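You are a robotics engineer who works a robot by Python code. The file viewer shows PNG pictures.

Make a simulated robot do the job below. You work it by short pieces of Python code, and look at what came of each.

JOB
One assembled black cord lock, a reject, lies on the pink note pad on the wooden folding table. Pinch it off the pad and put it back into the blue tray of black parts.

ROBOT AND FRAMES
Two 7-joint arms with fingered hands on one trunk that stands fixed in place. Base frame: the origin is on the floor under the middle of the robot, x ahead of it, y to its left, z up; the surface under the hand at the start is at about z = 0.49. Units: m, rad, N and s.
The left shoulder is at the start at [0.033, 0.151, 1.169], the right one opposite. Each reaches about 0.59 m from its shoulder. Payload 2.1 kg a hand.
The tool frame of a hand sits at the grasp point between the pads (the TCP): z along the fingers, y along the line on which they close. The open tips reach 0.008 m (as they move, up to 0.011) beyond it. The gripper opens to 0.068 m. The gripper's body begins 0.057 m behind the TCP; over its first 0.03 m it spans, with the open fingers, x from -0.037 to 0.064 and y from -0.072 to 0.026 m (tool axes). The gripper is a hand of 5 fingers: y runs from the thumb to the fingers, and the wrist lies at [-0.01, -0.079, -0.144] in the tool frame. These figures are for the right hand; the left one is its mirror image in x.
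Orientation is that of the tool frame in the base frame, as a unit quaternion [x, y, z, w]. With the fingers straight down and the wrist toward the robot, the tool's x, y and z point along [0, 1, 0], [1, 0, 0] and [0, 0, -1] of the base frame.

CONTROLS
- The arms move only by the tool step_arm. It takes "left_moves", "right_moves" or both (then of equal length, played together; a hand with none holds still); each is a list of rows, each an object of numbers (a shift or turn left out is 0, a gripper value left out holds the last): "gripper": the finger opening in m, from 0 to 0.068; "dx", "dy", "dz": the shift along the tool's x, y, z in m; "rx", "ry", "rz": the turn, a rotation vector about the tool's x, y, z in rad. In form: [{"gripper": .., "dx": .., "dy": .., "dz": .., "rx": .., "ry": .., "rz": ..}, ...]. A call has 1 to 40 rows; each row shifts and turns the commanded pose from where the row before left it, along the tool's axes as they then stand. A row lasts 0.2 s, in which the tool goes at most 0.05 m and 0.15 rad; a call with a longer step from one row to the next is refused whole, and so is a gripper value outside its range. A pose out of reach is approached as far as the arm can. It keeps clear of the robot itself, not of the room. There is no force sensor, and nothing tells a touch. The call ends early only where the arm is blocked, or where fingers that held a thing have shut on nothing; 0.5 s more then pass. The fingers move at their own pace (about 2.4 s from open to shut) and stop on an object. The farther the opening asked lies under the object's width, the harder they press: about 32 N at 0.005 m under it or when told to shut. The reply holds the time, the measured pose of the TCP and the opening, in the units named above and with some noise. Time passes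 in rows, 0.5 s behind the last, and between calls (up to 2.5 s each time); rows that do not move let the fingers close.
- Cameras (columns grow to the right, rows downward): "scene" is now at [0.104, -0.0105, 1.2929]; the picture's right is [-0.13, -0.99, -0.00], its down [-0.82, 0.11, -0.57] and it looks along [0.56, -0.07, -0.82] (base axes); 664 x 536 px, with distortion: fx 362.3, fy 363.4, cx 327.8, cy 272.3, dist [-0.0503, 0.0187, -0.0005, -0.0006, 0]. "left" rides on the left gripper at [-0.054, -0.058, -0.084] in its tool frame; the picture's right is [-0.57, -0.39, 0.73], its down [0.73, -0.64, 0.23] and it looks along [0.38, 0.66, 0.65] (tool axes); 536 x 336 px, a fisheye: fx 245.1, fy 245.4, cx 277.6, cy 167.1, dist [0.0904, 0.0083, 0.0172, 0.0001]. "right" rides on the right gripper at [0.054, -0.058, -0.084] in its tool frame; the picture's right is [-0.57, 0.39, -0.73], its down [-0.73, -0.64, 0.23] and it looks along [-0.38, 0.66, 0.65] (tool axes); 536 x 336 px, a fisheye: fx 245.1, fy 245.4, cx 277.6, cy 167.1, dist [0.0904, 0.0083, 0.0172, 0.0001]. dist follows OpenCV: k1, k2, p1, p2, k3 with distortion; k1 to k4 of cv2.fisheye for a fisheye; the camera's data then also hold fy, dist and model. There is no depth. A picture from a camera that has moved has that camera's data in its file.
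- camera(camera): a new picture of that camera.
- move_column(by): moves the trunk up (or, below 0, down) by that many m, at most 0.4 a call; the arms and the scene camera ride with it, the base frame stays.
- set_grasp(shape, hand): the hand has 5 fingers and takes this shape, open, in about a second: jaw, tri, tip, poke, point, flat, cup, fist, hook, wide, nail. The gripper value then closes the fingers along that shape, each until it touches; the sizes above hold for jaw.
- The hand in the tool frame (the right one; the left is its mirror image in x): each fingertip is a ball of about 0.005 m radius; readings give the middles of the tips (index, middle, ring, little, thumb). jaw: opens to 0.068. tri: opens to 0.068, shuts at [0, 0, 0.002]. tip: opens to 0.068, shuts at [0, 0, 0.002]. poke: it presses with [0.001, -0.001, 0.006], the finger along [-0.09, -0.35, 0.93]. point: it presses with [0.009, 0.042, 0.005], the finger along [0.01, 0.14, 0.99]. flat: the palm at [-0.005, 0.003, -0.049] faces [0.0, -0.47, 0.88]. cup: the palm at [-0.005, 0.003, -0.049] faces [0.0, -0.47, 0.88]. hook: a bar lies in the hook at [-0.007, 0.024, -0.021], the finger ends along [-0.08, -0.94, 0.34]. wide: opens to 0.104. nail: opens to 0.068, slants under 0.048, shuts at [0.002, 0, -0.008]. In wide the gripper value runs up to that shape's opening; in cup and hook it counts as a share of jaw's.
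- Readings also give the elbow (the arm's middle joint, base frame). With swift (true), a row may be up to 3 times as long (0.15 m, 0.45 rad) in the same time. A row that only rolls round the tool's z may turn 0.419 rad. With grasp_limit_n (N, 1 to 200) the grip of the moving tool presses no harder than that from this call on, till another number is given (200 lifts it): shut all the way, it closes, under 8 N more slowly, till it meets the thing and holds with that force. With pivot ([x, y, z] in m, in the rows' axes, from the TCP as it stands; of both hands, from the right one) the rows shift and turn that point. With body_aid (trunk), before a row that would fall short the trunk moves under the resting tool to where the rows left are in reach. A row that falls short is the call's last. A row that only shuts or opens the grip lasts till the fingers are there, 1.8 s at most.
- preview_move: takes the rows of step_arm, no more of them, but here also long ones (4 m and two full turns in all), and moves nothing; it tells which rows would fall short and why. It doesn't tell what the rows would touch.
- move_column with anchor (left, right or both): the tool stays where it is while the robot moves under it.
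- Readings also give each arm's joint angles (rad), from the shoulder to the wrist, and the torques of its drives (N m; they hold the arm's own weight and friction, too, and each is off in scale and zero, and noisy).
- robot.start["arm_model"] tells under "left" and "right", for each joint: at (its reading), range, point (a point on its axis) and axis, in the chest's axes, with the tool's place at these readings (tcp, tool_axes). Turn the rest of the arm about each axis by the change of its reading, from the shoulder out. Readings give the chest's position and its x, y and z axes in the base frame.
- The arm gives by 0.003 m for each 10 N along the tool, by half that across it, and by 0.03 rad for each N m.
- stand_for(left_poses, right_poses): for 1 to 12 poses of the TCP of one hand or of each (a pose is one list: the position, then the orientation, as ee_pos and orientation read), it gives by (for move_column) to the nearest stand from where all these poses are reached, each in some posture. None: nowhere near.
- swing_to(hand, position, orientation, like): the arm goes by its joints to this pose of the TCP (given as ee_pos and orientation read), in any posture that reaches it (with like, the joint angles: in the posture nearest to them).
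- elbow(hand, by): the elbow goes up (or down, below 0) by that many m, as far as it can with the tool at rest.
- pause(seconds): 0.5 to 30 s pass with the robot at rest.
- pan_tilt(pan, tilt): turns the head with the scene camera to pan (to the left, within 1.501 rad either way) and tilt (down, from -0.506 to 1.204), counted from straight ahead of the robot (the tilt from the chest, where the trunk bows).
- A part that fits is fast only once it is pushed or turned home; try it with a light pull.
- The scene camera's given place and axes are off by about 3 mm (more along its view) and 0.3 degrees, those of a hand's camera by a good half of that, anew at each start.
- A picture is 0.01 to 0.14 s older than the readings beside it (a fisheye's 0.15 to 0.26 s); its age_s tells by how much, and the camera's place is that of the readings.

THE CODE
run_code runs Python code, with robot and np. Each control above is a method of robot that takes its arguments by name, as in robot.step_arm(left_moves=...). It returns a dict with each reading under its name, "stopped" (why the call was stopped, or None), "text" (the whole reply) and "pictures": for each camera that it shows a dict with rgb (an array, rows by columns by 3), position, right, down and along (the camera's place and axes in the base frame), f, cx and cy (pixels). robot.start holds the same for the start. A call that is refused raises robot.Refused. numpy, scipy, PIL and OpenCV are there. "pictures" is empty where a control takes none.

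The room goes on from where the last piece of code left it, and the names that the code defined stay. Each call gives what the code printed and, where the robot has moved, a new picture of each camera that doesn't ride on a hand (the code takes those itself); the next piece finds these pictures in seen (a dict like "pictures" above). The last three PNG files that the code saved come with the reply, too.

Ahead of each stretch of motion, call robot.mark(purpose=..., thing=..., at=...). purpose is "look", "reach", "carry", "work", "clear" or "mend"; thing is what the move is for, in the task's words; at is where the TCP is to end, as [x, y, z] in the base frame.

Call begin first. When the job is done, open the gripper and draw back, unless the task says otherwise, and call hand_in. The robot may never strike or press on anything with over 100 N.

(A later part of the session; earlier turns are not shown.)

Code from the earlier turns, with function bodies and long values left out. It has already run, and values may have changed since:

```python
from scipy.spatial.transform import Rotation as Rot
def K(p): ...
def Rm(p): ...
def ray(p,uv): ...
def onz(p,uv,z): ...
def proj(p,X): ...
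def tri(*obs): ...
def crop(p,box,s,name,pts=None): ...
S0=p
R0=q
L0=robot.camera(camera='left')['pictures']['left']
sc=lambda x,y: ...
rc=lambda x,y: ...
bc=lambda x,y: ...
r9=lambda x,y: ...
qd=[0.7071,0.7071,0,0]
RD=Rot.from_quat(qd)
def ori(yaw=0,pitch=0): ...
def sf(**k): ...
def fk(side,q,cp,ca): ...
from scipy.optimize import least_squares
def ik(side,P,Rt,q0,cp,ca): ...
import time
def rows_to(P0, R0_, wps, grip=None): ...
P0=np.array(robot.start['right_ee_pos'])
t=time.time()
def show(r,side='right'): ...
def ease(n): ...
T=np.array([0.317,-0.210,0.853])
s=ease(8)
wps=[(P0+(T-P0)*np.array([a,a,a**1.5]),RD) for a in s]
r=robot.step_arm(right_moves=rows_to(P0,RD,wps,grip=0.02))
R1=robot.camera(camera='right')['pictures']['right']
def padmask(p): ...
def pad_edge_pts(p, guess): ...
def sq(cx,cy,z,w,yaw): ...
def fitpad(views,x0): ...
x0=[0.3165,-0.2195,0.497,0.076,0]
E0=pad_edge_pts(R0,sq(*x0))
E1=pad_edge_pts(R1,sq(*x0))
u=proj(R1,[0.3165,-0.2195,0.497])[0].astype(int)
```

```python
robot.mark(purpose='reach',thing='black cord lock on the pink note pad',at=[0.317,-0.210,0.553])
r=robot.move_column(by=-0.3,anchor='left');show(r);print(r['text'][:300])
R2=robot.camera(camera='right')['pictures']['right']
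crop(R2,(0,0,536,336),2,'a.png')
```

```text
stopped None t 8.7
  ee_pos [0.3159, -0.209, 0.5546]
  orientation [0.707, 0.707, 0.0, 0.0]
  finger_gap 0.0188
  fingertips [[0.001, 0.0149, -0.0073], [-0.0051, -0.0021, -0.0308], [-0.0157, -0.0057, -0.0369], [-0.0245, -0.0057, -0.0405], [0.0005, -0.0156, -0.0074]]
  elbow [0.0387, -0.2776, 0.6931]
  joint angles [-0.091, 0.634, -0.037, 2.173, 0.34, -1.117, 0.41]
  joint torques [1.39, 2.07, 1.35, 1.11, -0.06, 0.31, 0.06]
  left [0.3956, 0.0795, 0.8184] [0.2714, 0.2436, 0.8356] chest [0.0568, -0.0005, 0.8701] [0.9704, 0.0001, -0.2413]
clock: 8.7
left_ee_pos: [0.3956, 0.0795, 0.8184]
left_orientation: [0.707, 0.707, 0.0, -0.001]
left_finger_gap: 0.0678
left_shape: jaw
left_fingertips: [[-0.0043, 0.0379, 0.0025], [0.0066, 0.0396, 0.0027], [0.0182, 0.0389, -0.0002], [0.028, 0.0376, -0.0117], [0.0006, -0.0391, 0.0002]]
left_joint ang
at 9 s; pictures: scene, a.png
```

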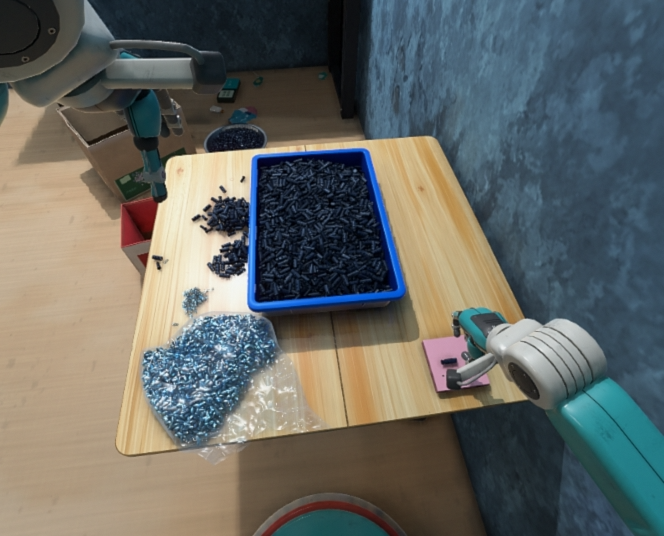

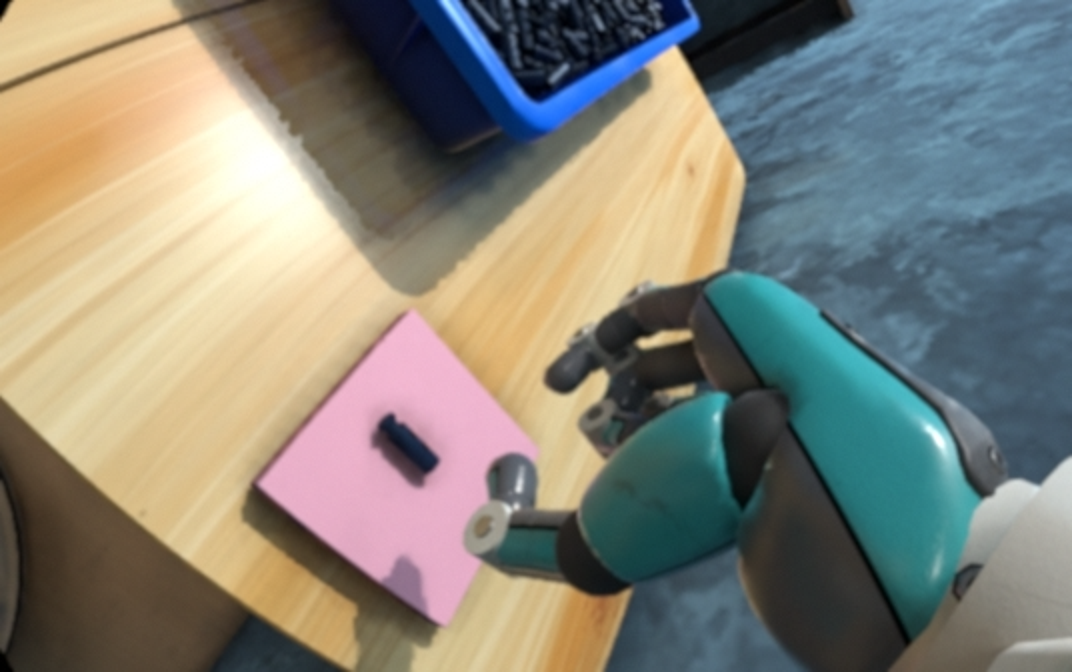

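```python
S1=seen['scene']
x0=[0.3165,-0.2195,0.497,0.076,0]
print(proj(R2,sq(*x0))*2)
E2=pad_edge_pts(R2,sq(*x0))
E2[1]=np.array([u for u in E2[1] if u[1]>285])
crop(R2,(120,145,290,320),6,'a.png',np.vstack(E2))
print(fitpad([(R0,E0),(R1,E1),(R2,E2)],x0))
print(fitpad([(R0,E0),(R2,E2)],x0))
print(fitpad([(R1,E1),(R2,E2)],x0))
crop(R2,(178,195,232,249),18,'b.png')
crop(S1,(410,295,510,400),9,'c.png')
```

```text
[[410.39294294 303.33001996]
 [537.87650193 447.00652178]
 [442.4560278  623.92706731]
 [253.76892774 478.2380382 ]]
(array([ 0.3154, -0.22  ,  0.4985,  0.0758,  0.0018]), np.float64(0.39584509609306207))
(array([ 0.3156, -0.2203,  0.4981,  0.0759,  0.0019]), np.float64(0.209569007484595))
(array([ 0.3146, -0.2192,  0.5005,  0.0747,  0.0024]), np.float64(0.37878967218286946))
at 9 s; pictures: a.png, b.png, c.png
```

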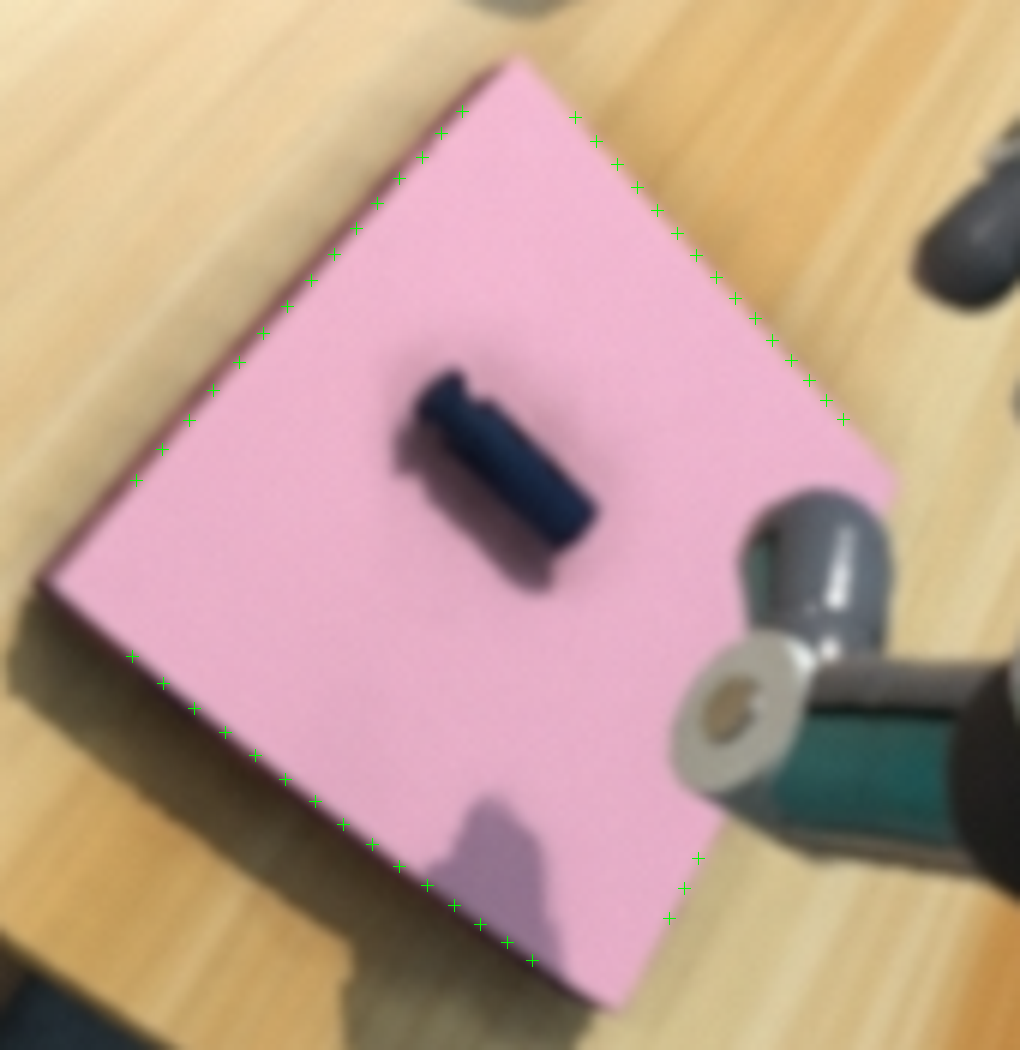

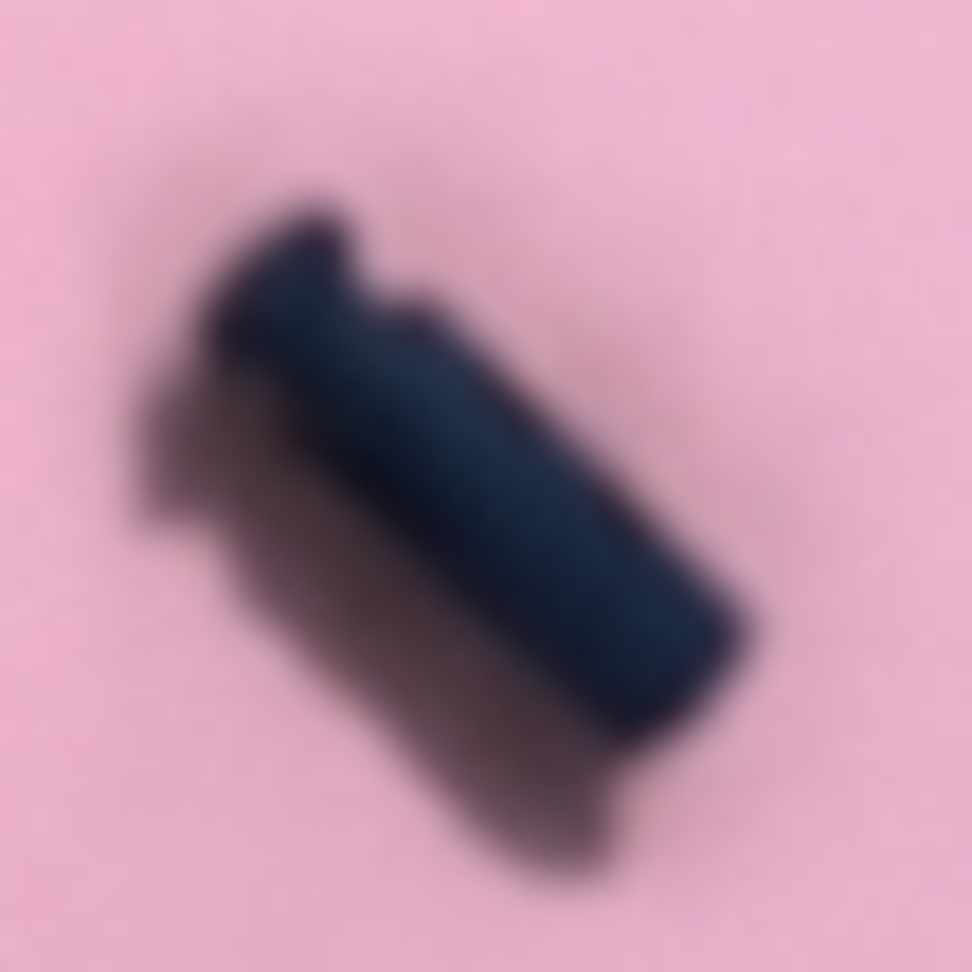

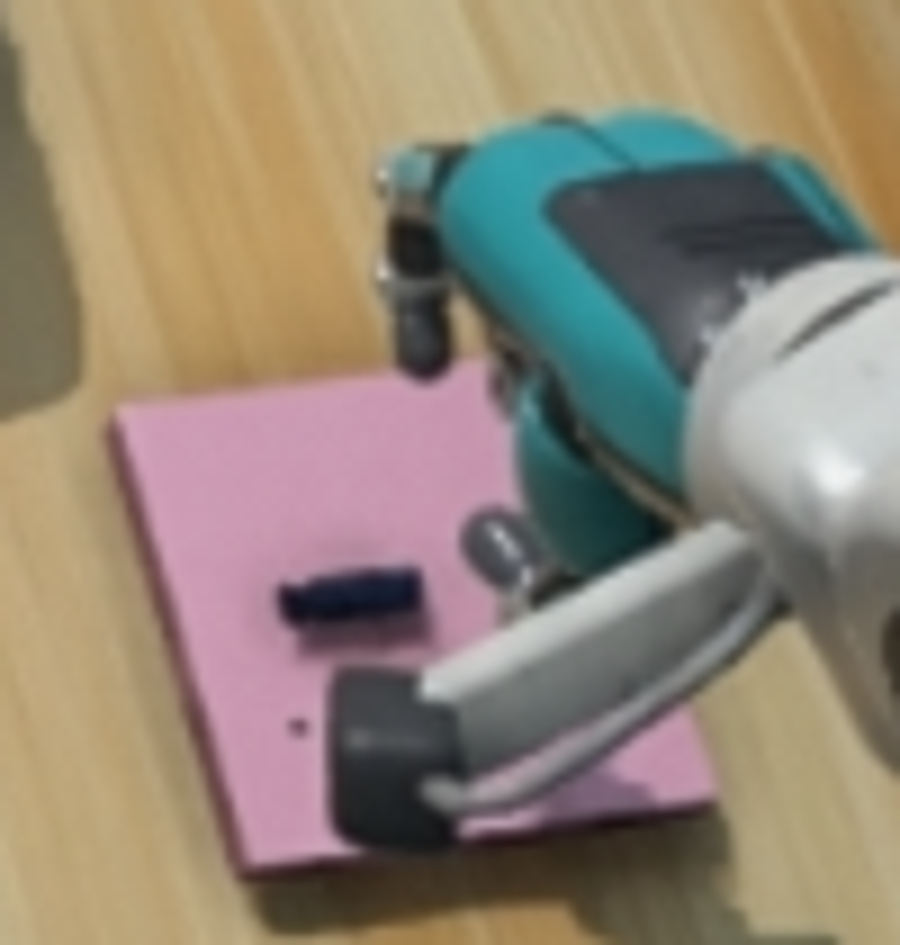

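```python
c18=lambda x,y:(178+x/18-.5,195+y/18-.5)
for z in (0.5005,0.502,0.5035):
    print(z,'ends',onz(R2,c18(272,272),z).round(4),onz(R2,c18(688,692),z).round(4),
      'far side',onz(R2,c18(440,305),z).round(4),onz(R2,c18(750,610),z).round(4),
      'near side',onz(R2,c18(300,450),z).round(4),onz(R2,c18(610,750),z).round(4))
c9=lambda x,y:(410+x/9-.5,295+y/9-.5)
print('scene',onz(S1,c9(278,605),.502).round(4),onz(S1,c9(422,588),.502).round(4),[onz(S1,c9(*u),.498).round(4) for u in ((115,407),(245,868),(720,800))])
def tips(r): 
    return np.array(r['right_ee_pos'])+Rot.from_quat(r['right_orientation']).apply(np.array(r['right_fingertips']))
tp=tips(r);print(tp.round(4))
def circ(p,X,rad):
    d=X-p['position'];d/=np.linalg.norm(d);a=np.cross(d,[0,0,1]);a/=np.linalg.norm(a);b=np.cross(d,a)
    return proj(p,[X]+[X+rad*(a*np.cos(t)+b*np.sin(t)) for t in np.linspace(0,6.28,16)])
crop(R2,(220,150,340,290),7,'a.png',np.vstack([circ(R2,tp[i],.005) for i in (0,4)]))
crop(S1,(410,295,510,400),9,'c.png',np.vstack([circ(S1,tp[i],.005) for i in (0,4)]))
crop(S1,(230,135,420,325),5,'b.png')
```

```text
0.5005 ends [ 0.3165 -0.1994  0.5005] [ 0.3161 -0.2213  0.5005] far side [ 0.3201 -0.205   0.5005] [ 0.3201 -0.2216  0.5005] near side [ 0.3126 -0.2041  0.5005] [ 0.3125 -0.22    0.5005]
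0.502 ends [ 0.3159 -0.199   0.502 ] [ 0.3155 -0.2206  0.502 ] far side [ 0.3194 -0.2045  0.502 ] [ 0.3194 -0.2208  0.502 ] near side [ 0.312  -0.2036  0.502 ] [ 0.3119 -0.2193  0.502 ]
0.5035 ends [ 0.3153 -0.1985  0.5035] [ 0.3148 -0.2199  0.5035] far side [ 0.3188 -0.2039  0.5035] [ 0.3188 -0.2201  0.5035] near side [ 0.3114 -0.2031  0.5035] [ 0.3113 -0.2186  0.5035]
scene [ 0.3187 -0.1901  0.502 ] [ 0.3183 -0.2134  0.502 ] [array([ 0.3561, -0.175 ,  0.498 ]), array([ 0.2808, -0.1744,  0.498 ]), array([ 0.2806, -0.2499,  0.498 ])]
[[ 0.3308 -0.208   0.5619]
 [ 0.3138 -0.2141  0.5854]
 [ 0.3102 -0.2247  0.5915]
 [ 0.3102 -0.2335  0.5951]
 [ 0.3003 -0.2085  0.562 ]]
at 9 s; pictures: a.png, c.png, b.png
```

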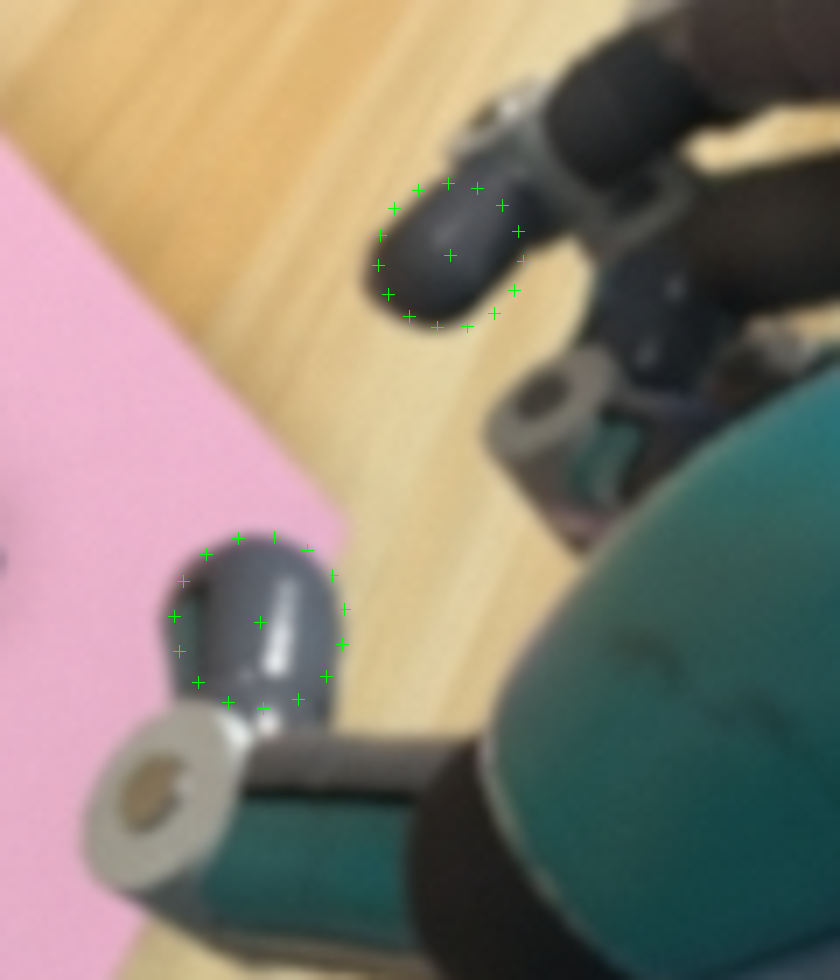

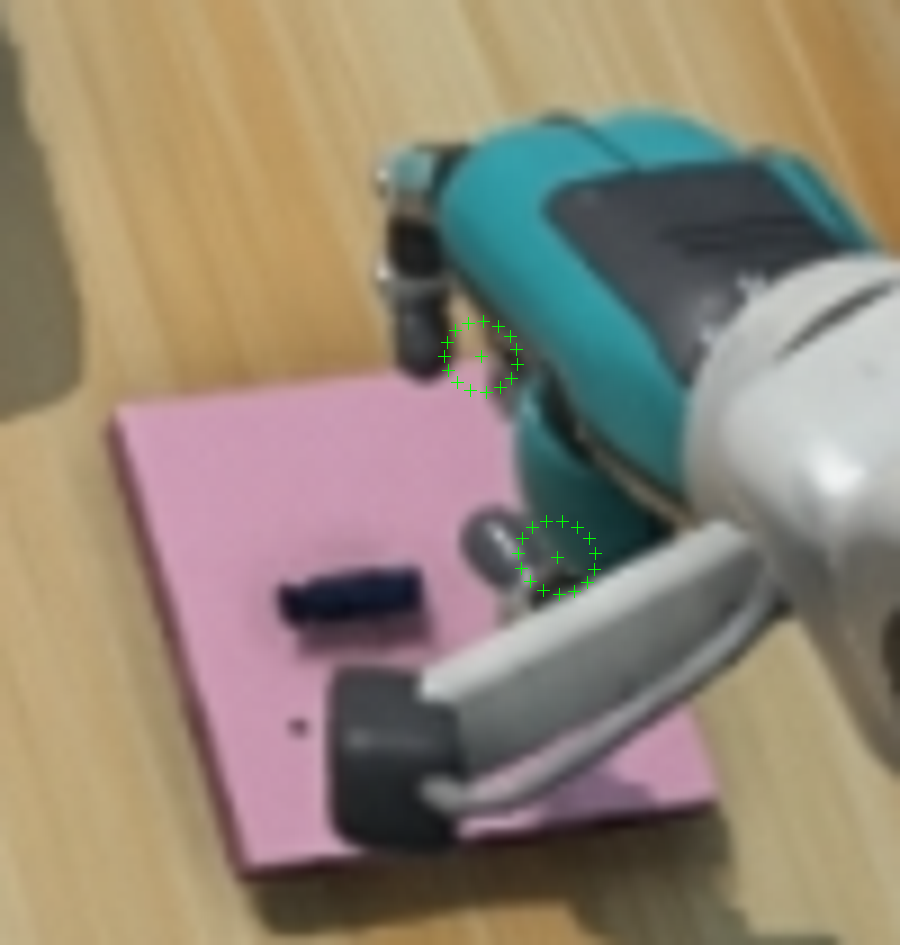

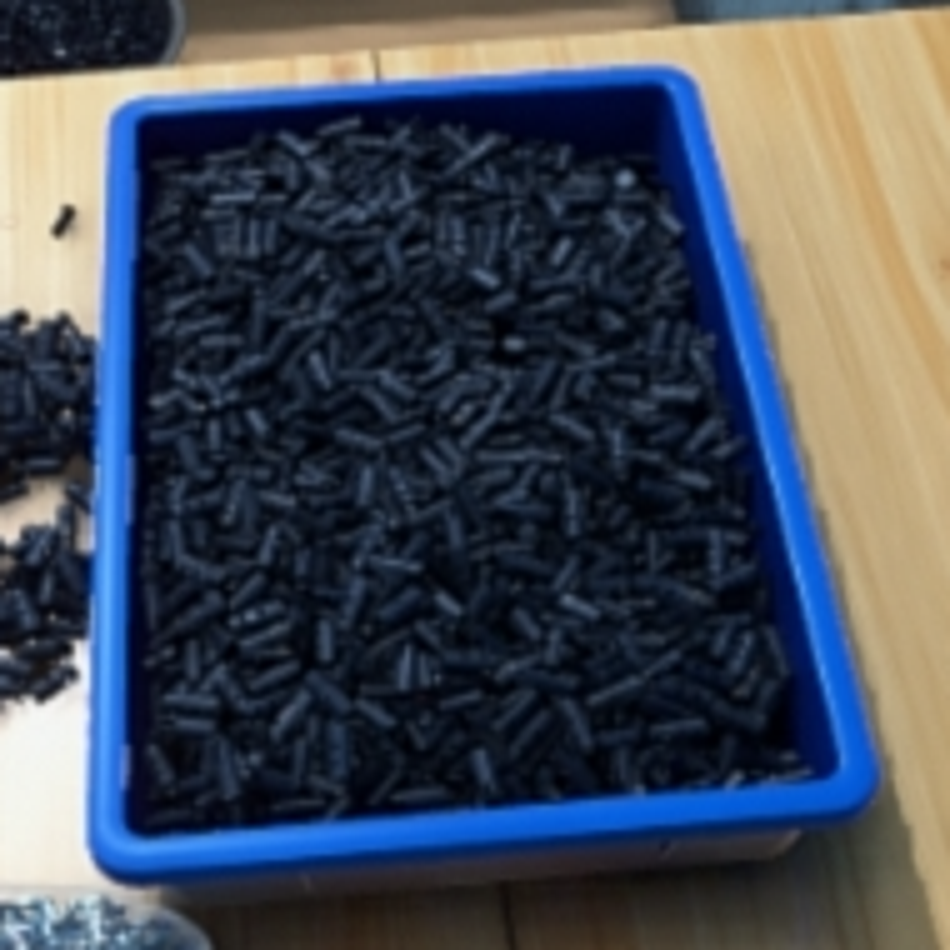

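```python
robot.mark(purpose='reach',thing='black cord lock on the pink note pad',at=[0.316,-0.2125,0.495])
def pose(r): return np.array(r['right_ee_pos']),Rot.from_quat(r['right_orientation'])
P,_=pose(r);T=np.array([0.316,-0.2125,0.508])
r=robot.step_arm(right_moves=rows_to(P,RD,[(P+(T-P)*a,RD) for a in ease(5)]));show(r)
rr=robot.camera(camera='right');R3=rr['pictures']['right'];print(rr['right_ee_pos'] if 'right_ee_pos' in rr else rr['text'])
x1=[0.3155,-0.2201,0.4983,0.0759,0.002]
crop(R3,(0,0,536,336),2,'a.png',proj(R3,np.vstack([sq(*x1),[[0.3159,-0.199,0.502],[0.3155,-0.2206,0.502]]])))
crop(R3,(200,150,340,290),7,'b.png',proj(R3,[[0.3159,-0.199,0.502],[0.3155,-0.2206,0.502]]))
```

```text
stopped None t 10.1
  ee_pos [0.3155, -0.2146, 0.5067]
  orientation [0.707, 0.707, 0.0, 0.0]
  finger_gap 0.0188
  fingertips [[0.001, 0.0149, -0.0073], [-0.0051, -0.0021, -0.0308], [-0.0157, -0.0057, -0.0369], [-0.0245, -0.0057, -0.0405], [0.0005, -0.0156, -0.0074]]
  elbow [0.0373, -0.2693, 0.6851]
  joint angles [-0.089, 0.576, -0.096, 1.958, 0.288, -0.911, 0.363]
  joint torques [1.53, 2.39, 1.45, 1.76, -0.02, 0.18, 0.07]
  left [0.3957, 0.0794, 0.8179] [0.2692, 0.2442, 0.8331] chest [0.0569, -0.0005, 0.8701] [0.9704, 0.0001, -0.2414]
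taken
at 10 s; pictures: scene, a.png, b.png
```

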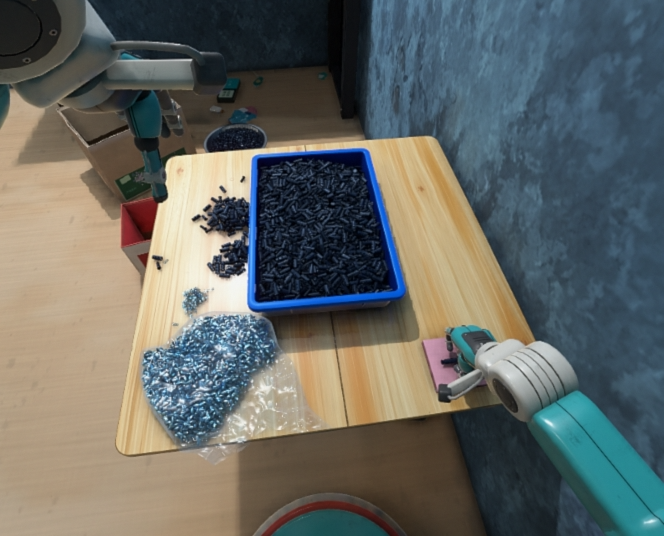

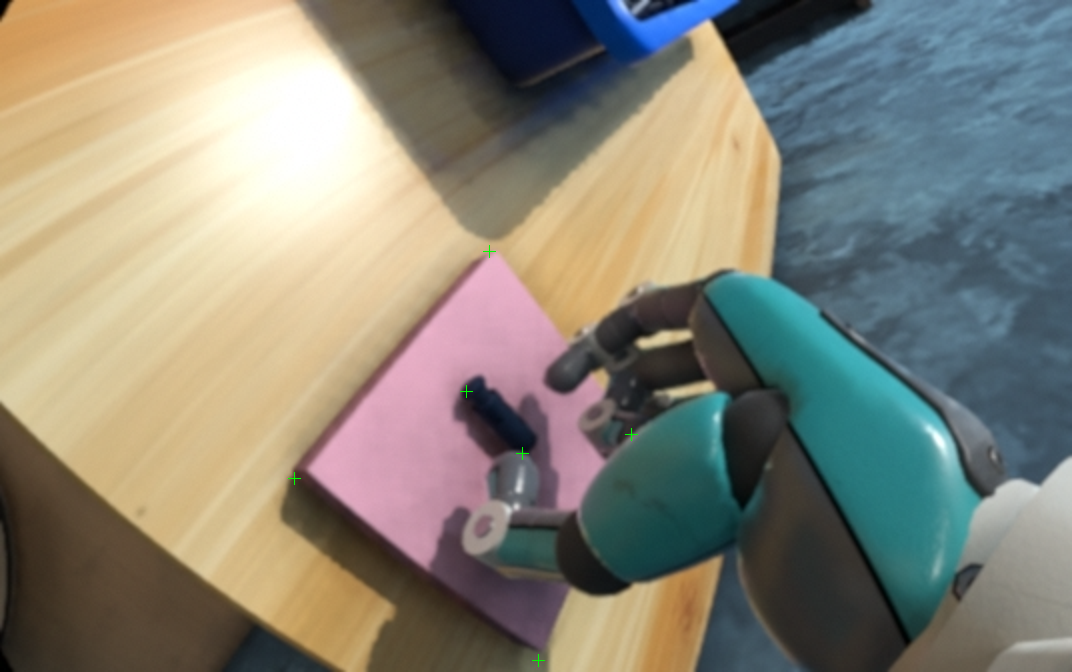

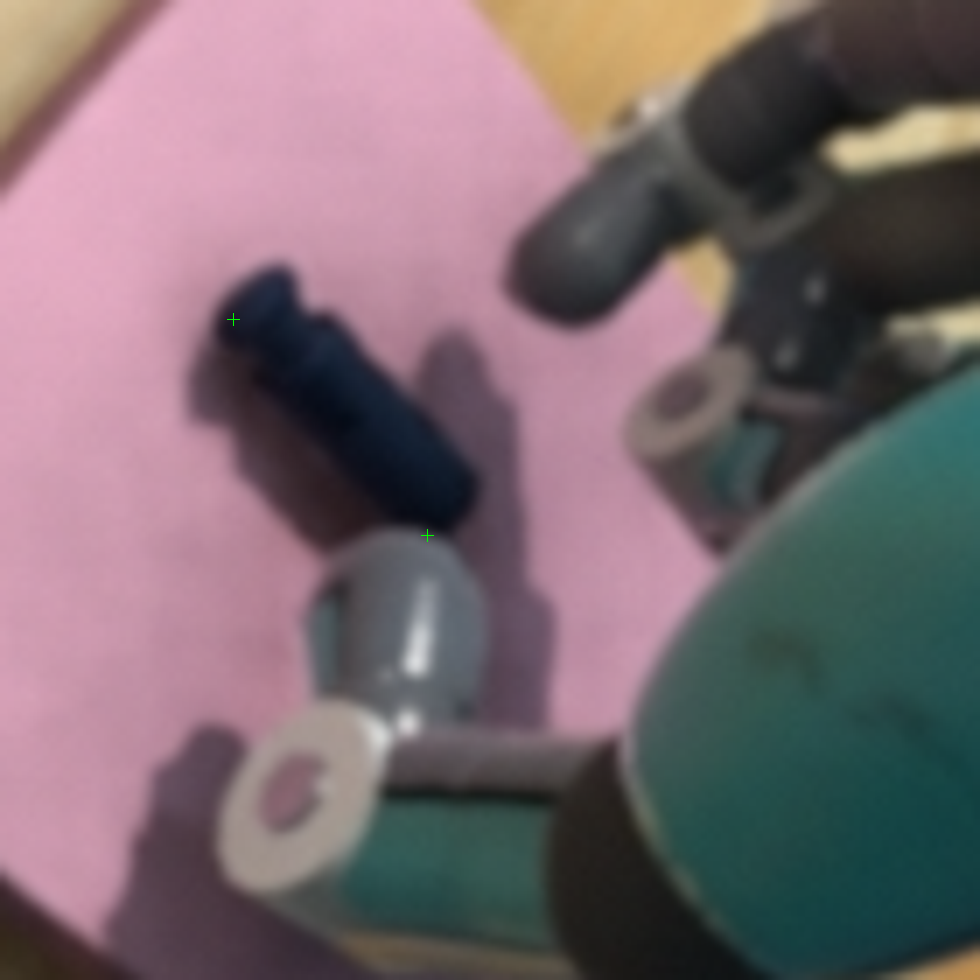

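```python
R3b=robot.camera(camera='right')['pictures']['right']
for p_ in (R2,R3,R3b): print(p_['position'],p_['along'],p_['right'],p_['age_s'])
print(np.abs(R3b['rgb'].astype(float)-R3['rgb']).mean())
x2=[0.3172,-0.2201,0.4983,0.0759,0.002]
E3=pad_edge_pts(R3b,sq(*x2))
E3[0]=np.array([u for u in E3[0] if u[1]<168]);E3[1]=np.array([u for u in E3[1] if u[1]>300])
crop(R3b,(140,115,330,335),5,'a.png',np.vstack([e for e in E3 if len(e)]))
print(fitpad([(R2,E2),(R3b,E3)],x2));print(fitpad([(R0,E0),(R1,E1),(R3b,E3)],x2));print(fitpad([(R0,E0),(R1,E1),(R2,E2),(R3b,E3)],x2))
def fitfixed(p,E,x0):
    def f(x):
        G=sq(x[0],x[1],x[2],0.076,x[3]);res=[]
        for i in range(4):
            A,B=G[i],G[(i+1)%4];n=np.cross(A-p['position'],B-p['position']);n/=np.linalg.norm(n)
            res+=[n@ray(p,u)[1]*p['f'] for u in E[i]]
        return np.array(res)
    s=least_squares(f,x0,loss='soft_l1',f_scale=.5,x_scale=[.001]*3+[.01]);return s.x.round(4),np.std(s.fun)
print(fitfixed(R2,E2,[.316,-.22,.498,0]),fitfixed(R3b,E3,[.316,-.22,.498,0]))
c7=lambda x,y:(200+x/7-.5,150+y/7-.5)
for z in (.500,.502): print(z,[onz(R3,c7(*u),z).round(4) for u in ((255,305),(445,508),(340,328),(475,478),(265,392),(400,522))])
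print(tri((R2,c18(272,272)),(R3,c7(255,305))),tri((R2,c18(688,692)),(R3,c7(445,508))))
# heap height by plane sweep
from scipy.ndimage import map_coordinates, gaussian_filter
def ortho(p,xs,ys,z,off=(0,0)):
    X,Y=np.meshgrid(xs,ys,indexing='ij');u=proj(p,np.stack([X.ravel()+off[0],Y.ravel()+off[1],np.full(X.size,z)],1))
    return map_coordinates(p['rgb'].astype(float).mean(2),[u[:,1],u[:,0]],order=1).reshape(X.shape)
def ncc(a,b):
    a=gaussian_filter(a,1.5)-gaussian_filter(a,8);b=gaussian_filter(b,1.5)-gaussian_filter(b,8);return np.corrcoef(a.ravel(),b.ravel())[0,1]
zs=np.arange(0.50,0.58,0.002)
for cx,cy in ((0.46,-0.09),(0.48,-0.08),(0.5,-0.08),(0.5,-0.05),(0.53,-0.07),(0.57,-0.05)):
    xs=np.arange(cx-.02,cx+.02,.001);ys=np.arange(cy-.02,cy+.02,.001);o=[]
    for A,B in ((R0,R1),(R1,L0),(R0,L0),(S0,S1)):
        v=[ncc(ortho(A,xs,ys,z),ortho(B,xs,ys,z)) for z in zs];o.append((round(zs[np.argmax(v)],3),round(max(v),2)))
    print(cx,cy,np.array(o).tolist())
print('rim',tri((R0,rc(224,222)),(R2,rc(535,112))),tri((R1,rc(270,322)),(R2,rc(535,112))))
```

```text
[ 0.2575 -0.1555  0.6379] [ 0.6633 -0.3755 -0.6474] [ 0.3892 -0.5658  0.7268] 0.206
[ 0.2587 -0.1595  0.5913] [ 0.6629 -0.3767 -0.647 ] [ 0.3884 -0.5658  0.7274] 0.23
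[ 0.2587 -0.1595  0.5913] [ 0.6629 -0.3767 -0.647 ] [ 0.3884 -0.5658  0.7274] 0.23
4.733173788794125
(array([ 0.3126, -0.2157,  0.5067,  0.07  ,  0.005 ]), np.float64(0.9980538322944555))
(array([ 0.3162, -0.2193,  0.5011,  0.0743,  0.0028]), np.float64(0.6323857976590004))
(array([ 0.3152, -0.2195,  0.5009,  0.0748,  0.0009]), np.float64(1.0743728764813756))
(array([ 0.3156, -0.2205,  0.4979,  0.0021]), np.float64(0.16370199589847775)) (array([ 0.3178, -0.2207,  0.4986,  0.0036]), np.float64(0.37038069486722613))
0.5 [array([ 0.3192, -0.2005,  0.5   ]), array([ 0.3195, -0.2221,  0.5   ]), array([ 0.3232, -0.2069,  0.5   ]), array([ 0.3232, -0.2232,  0.5   ]), array([ 0.3151, -0.2048,  0.5   ]), array([ 0.3159, -0.2193,  0.5   ])]
0.502 [array([ 0.3179, -0.1996,  0.502 ]), array([ 0.3181, -0.2207,  0.502 ]), array([ 0.3218, -0.2059,  0.502 ]), array([ 0.3218, -0.2218,  0.502 ]), array([ 0.3139, -0.2038,  0.502 ]), array([ 0.3146, -0.218 ,  0.502 ])]
(array([ 0.3126, -0.1963,  0.5098]), [0.0002, 0.0002]) (array([ 0.313 , -0.2166,  0.509 ]), [0.0008, 0.0008])
0.46 -0.09 [[0.53, 0.83], [0.54, 0.41], [0.536, 0.38], [0.534, 0.75]]
0.48 -0.08 [[0.534, 0.86], [0.548, 0.49], [0.544, 0.41], [0.546, 0.64]]
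0.5 -0.08 [[0.536, 0.83], [0.546, 0.49], [0.544, 0.37], [0.544, 0.72]]
0.5 -0.05 [[0.534, 0.84], [0.546, 0.67], [0.542, 0.58], [0.544, 0.81]]
0.53 -0.07 [[0.536, 0.87], [0.546, 0.44], [0.52, 0.28], [0.542, 0.7]]
0.57 -0.05 [[0.538, 0.83], [0.55, 0.62], [0.546, 0.38], [0.542, 0.67]]
rim (array([ 0.4117, -0.1555,  0.5453]), [0.0003, 0.0003]) (array([ 0.4138, -0.1541,  0.5442]), [0.0011, 0.0011])
at 10 s; pictures: a.png
```

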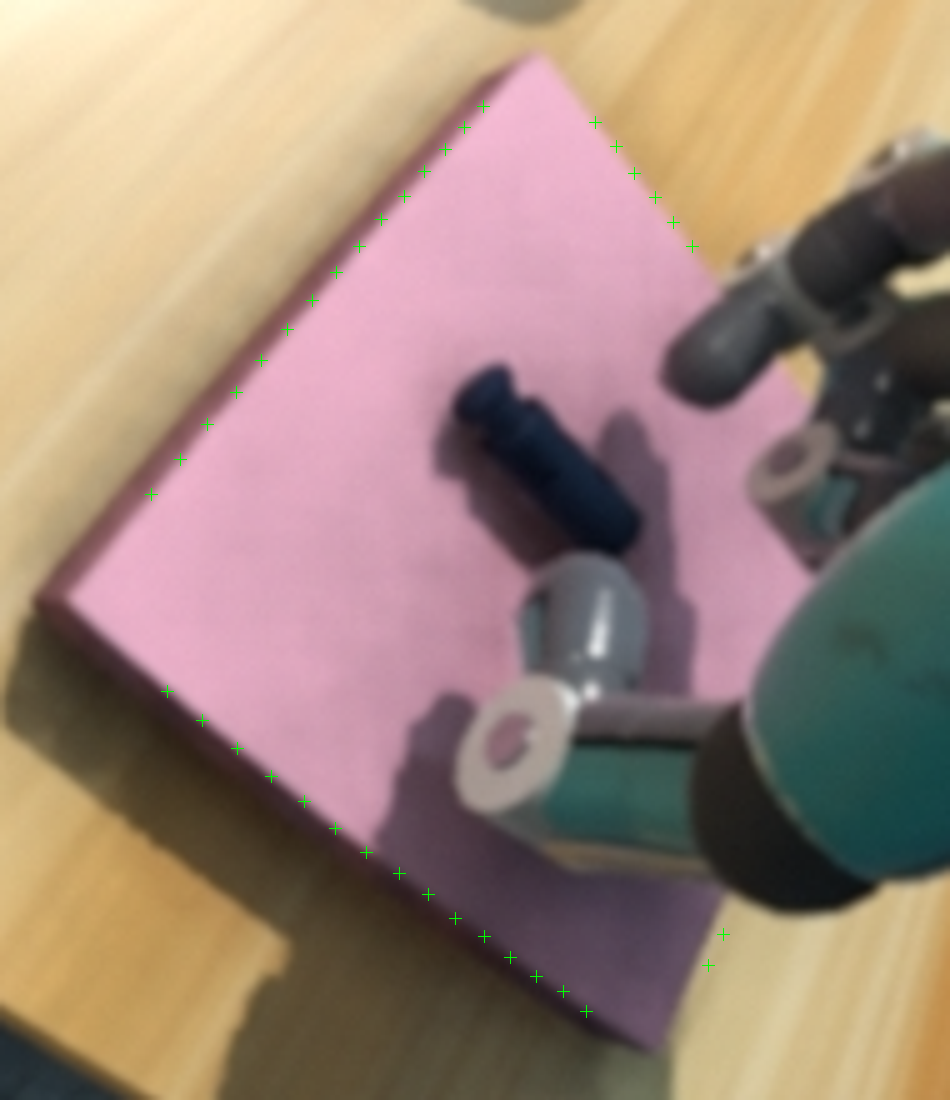

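```python
robot.mark(purpose='reach',thing='black cord lock on the pink note pad',at=[0.317,-0.213,0.495])
rows=[dict(dy=0.0008,dx=0.0004,dz=0.005),dict(dy=0.0004,dz=0.0045),dict(dz=0.0027),dict(gripper=0.0)]
r=robot.step_arm(right_moves=rows,grasp_limit_n=5);show(r)
R4=robot.camera(camera='right')['pictures']['right']
crop(R4,(0,0,536,336),2,'a.png');crop(R4,(200,150,340,290),7,'b.png')
```

```text
stopped None t 12.6
  ee_pos [0.3168, -0.2106, 0.4964]
  orientation [0.707, 0.707, 0.001, 0.0]
  finger_gap 0.0063
  fingertips [[0.0026, 0.0064, -0.009], [-0.0057, -0.0025, -0.034], [-0.0159, -0.0046, -0.0392], [-0.0241, -0.0052, -0.0426], [0.002, -0.0082, -0.0094]]
  elbow [0.0403, -0.2651, 0.6809]
  joint angles [-0.072, 0.553, -0.117, 1.901, 0.272, -0.867, 0.353]
  joint torques [0.53, 1.91, 1.0, 0.81, -0.07, -0.12, 0.04]
  left [0.3935, 0.0807, 0.8171] [0.2692, 0.2442, 0.8331] chest [0.0566, -0.0002, 0.8701] [0.9705, 0.0, -0.2411]
at 13 s; pictures: scene, a.png, b.png
```

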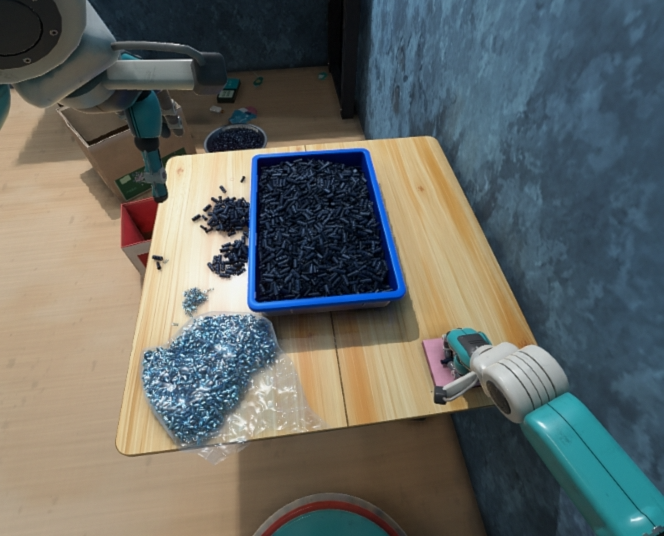

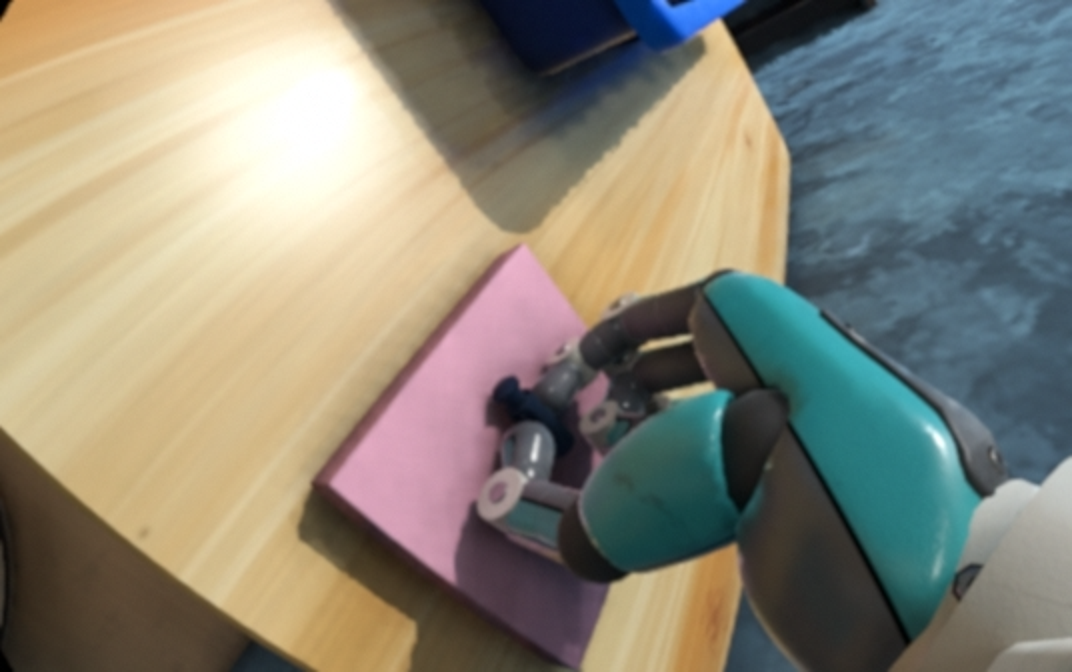

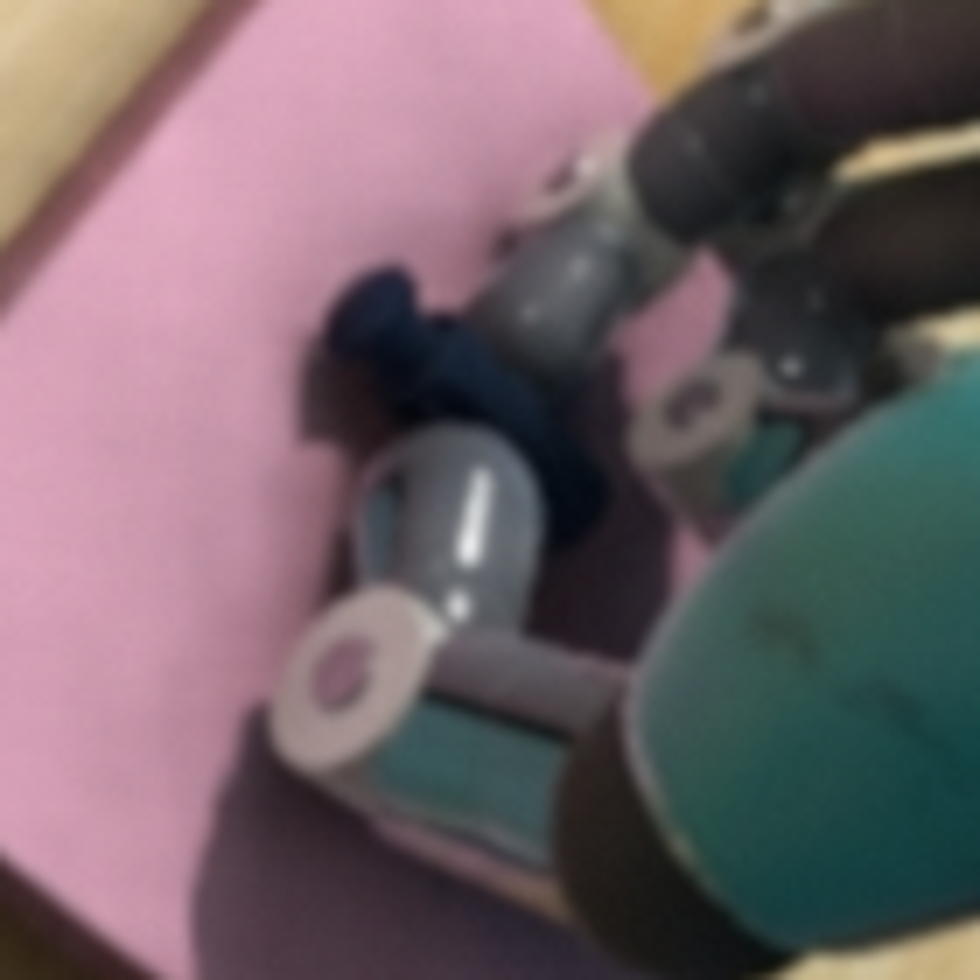

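```python
robot.mark(purpose='carry',thing='black cord lock to the blue tray of black parts',at=[0.50,-0.07,0.55])
r=robot.step_arm(right_moves=[dict(dz=-0.008)]*5);show(r)
R5=robot.camera(camera='right')['pictures']['right']
crop(R5,(0,0,536,336),2,'a.png');crop(R5,(200,150,340,290),7,'b.png')
```

```text
stopped None t 14.0
  ee_pos [0.3158, -0.2125, 0.5343]
  orientation [0.707, 0.707, 0.0, -0.001]
  finger_gap 0.004
  fingertips [[0.0032, 0.0048, -0.0078], [-0.0059, -0.0022, -0.0379], [-0.0162, -0.0038, -0.042], [-0.0239, -0.0047, -0.0448], [0.0009, -0.0067, -0.0092]]
  elbow [0.0367, -0.2786, 0.6891]
  joint angles [-0.091, 0.611, -0.059, 2.08, 0.321, -1.026, 0.386]
  joint torques [1.48, 2.77, 1.59, 1.55, 0.03, 0.21, 0.05]
  left [0.3935, 0.0804, 0.8171] [0.2692, 0.2442, 0.8331] chest [0.0568, -0.0005, 0.8701] [0.9704, 0.0001, -0.2414]
at 14 s; pictures: scene, a.png, b.png
```

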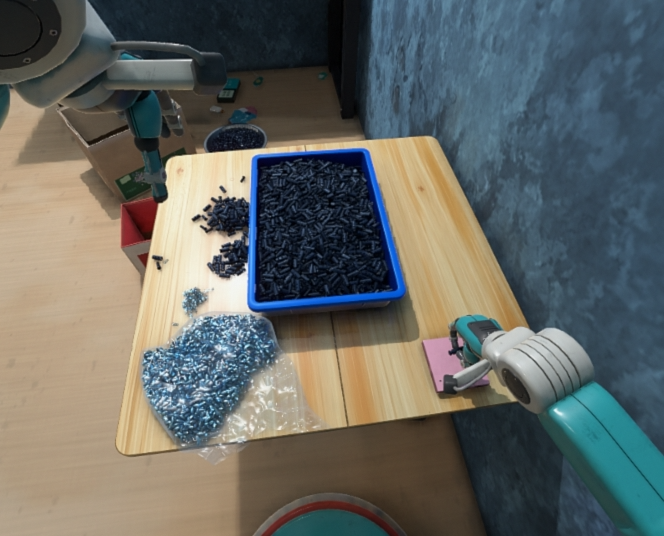

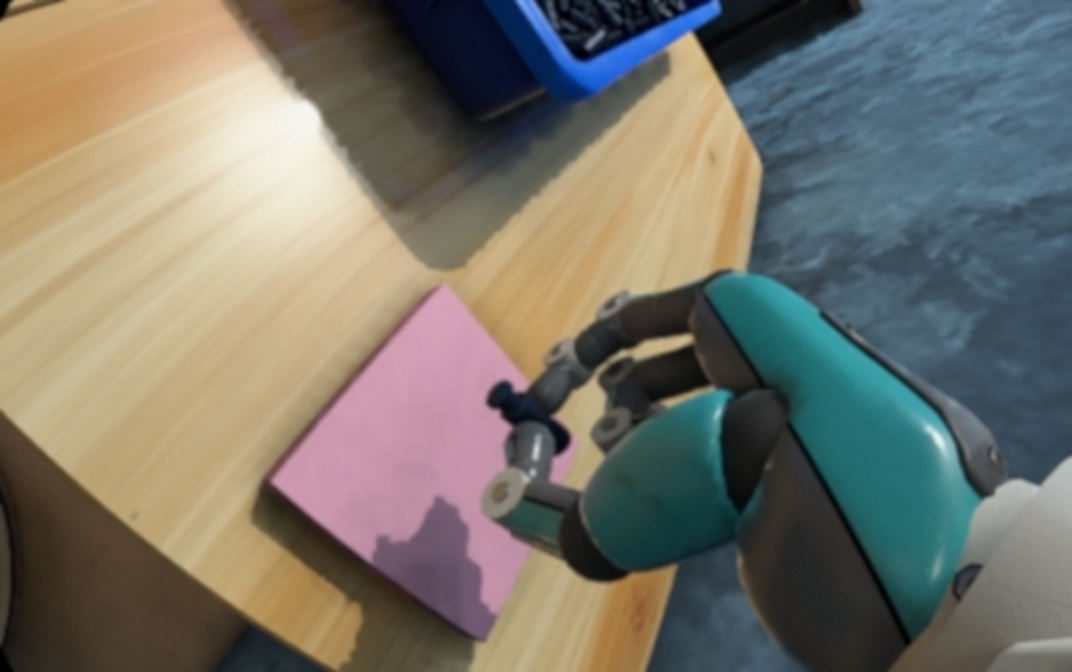

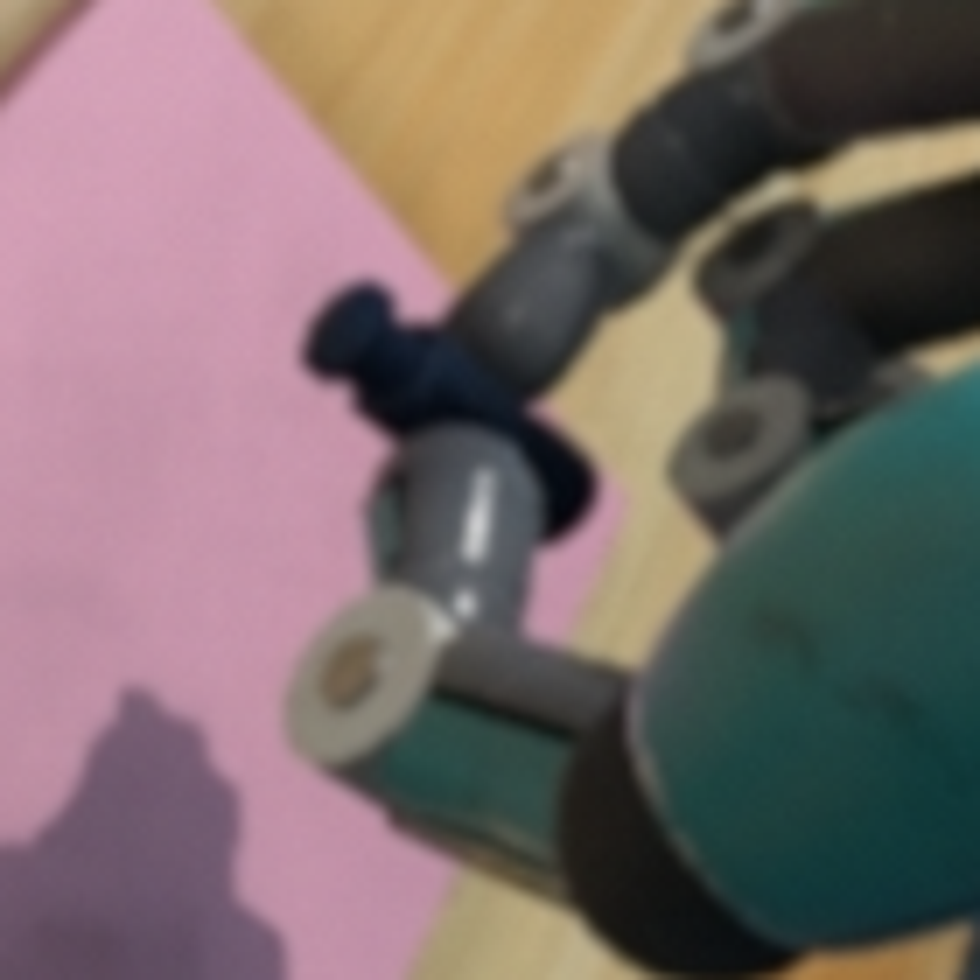

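```python
P=np.array([0.3163,-0.2125,0.535])
C=np.array([P,[0.33,-0.202,0.595],[0.47,-0.095,0.615],[0.495,-0.075,0.568]])
def bez(C,t): return (1-t)**3*C[0]+3*(1-t)**2*t*C[1]+3*(1-t)*t*t*C[2]+t**3*C[3]
wps=[(bez(C,t),RD) for t in ease(15)]
rows=rows_to(P,RD,wps)
pv=robot.preview_move(right_moves=rows+[dict(dz=0.04)]);print(pv['text'])
if 'every row is in reach' in pv['text']:
    robot.mark(purpose='carry',thing='black cord lock to the blue tray of black parts',at=[0.495,-0.075,0.545])
    r=robot.step_arm(right_moves=rows);show(r)
    R6=robot.camera(camera='right')['pictures']['right']
    crop(R6,(0,0,536,336),2,'a.png');crop(R6,(200,150,340,290),7,'b.png')
```

```text
every row is in reach
right fingertips at the last pose, as now bent (base frame): [[0.501, -0.072, 0.536], [0.494, -0.081, 0.566], [0.492, -0.091, 0.57], [0.492, -0.099, 0.573], [0.489, -0.074, 0.537]]
stopped None t 17.7
  ee_pos [0.4964, -0.0748, 0.5697]
  orientation [0.707, 0.707, 0.0, 0.0]
  finger_gap 0.0041
  fingertips [[0.0032, 0.0048, -0.0078], [-0.0059, -0.0022, -0.0379], [-0.0162, -0.0038, -0.042], [-0.0239, -0.0047, -0.0448], [0.0018, -0.007, -0.0092]]
  elbow [0.2283, -0.1723, 0.7112]
  joint angles [0.934, 0.155, -0.613, 1.178, 0.169, -1.129, 0.541]
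  joint torques [5.91, -0.16, 1.29, 1.7, -0.05, 0.22, 0.05]
  left [0.3937, 0.0811, 0.817] [0.2698, 0.2424, 0.8393] chest [0.0581, 0.0002, 0.8691] [0.97, -0.0001, -0.2433]
at 18 s; pictures: scene, a.png, b.png
```

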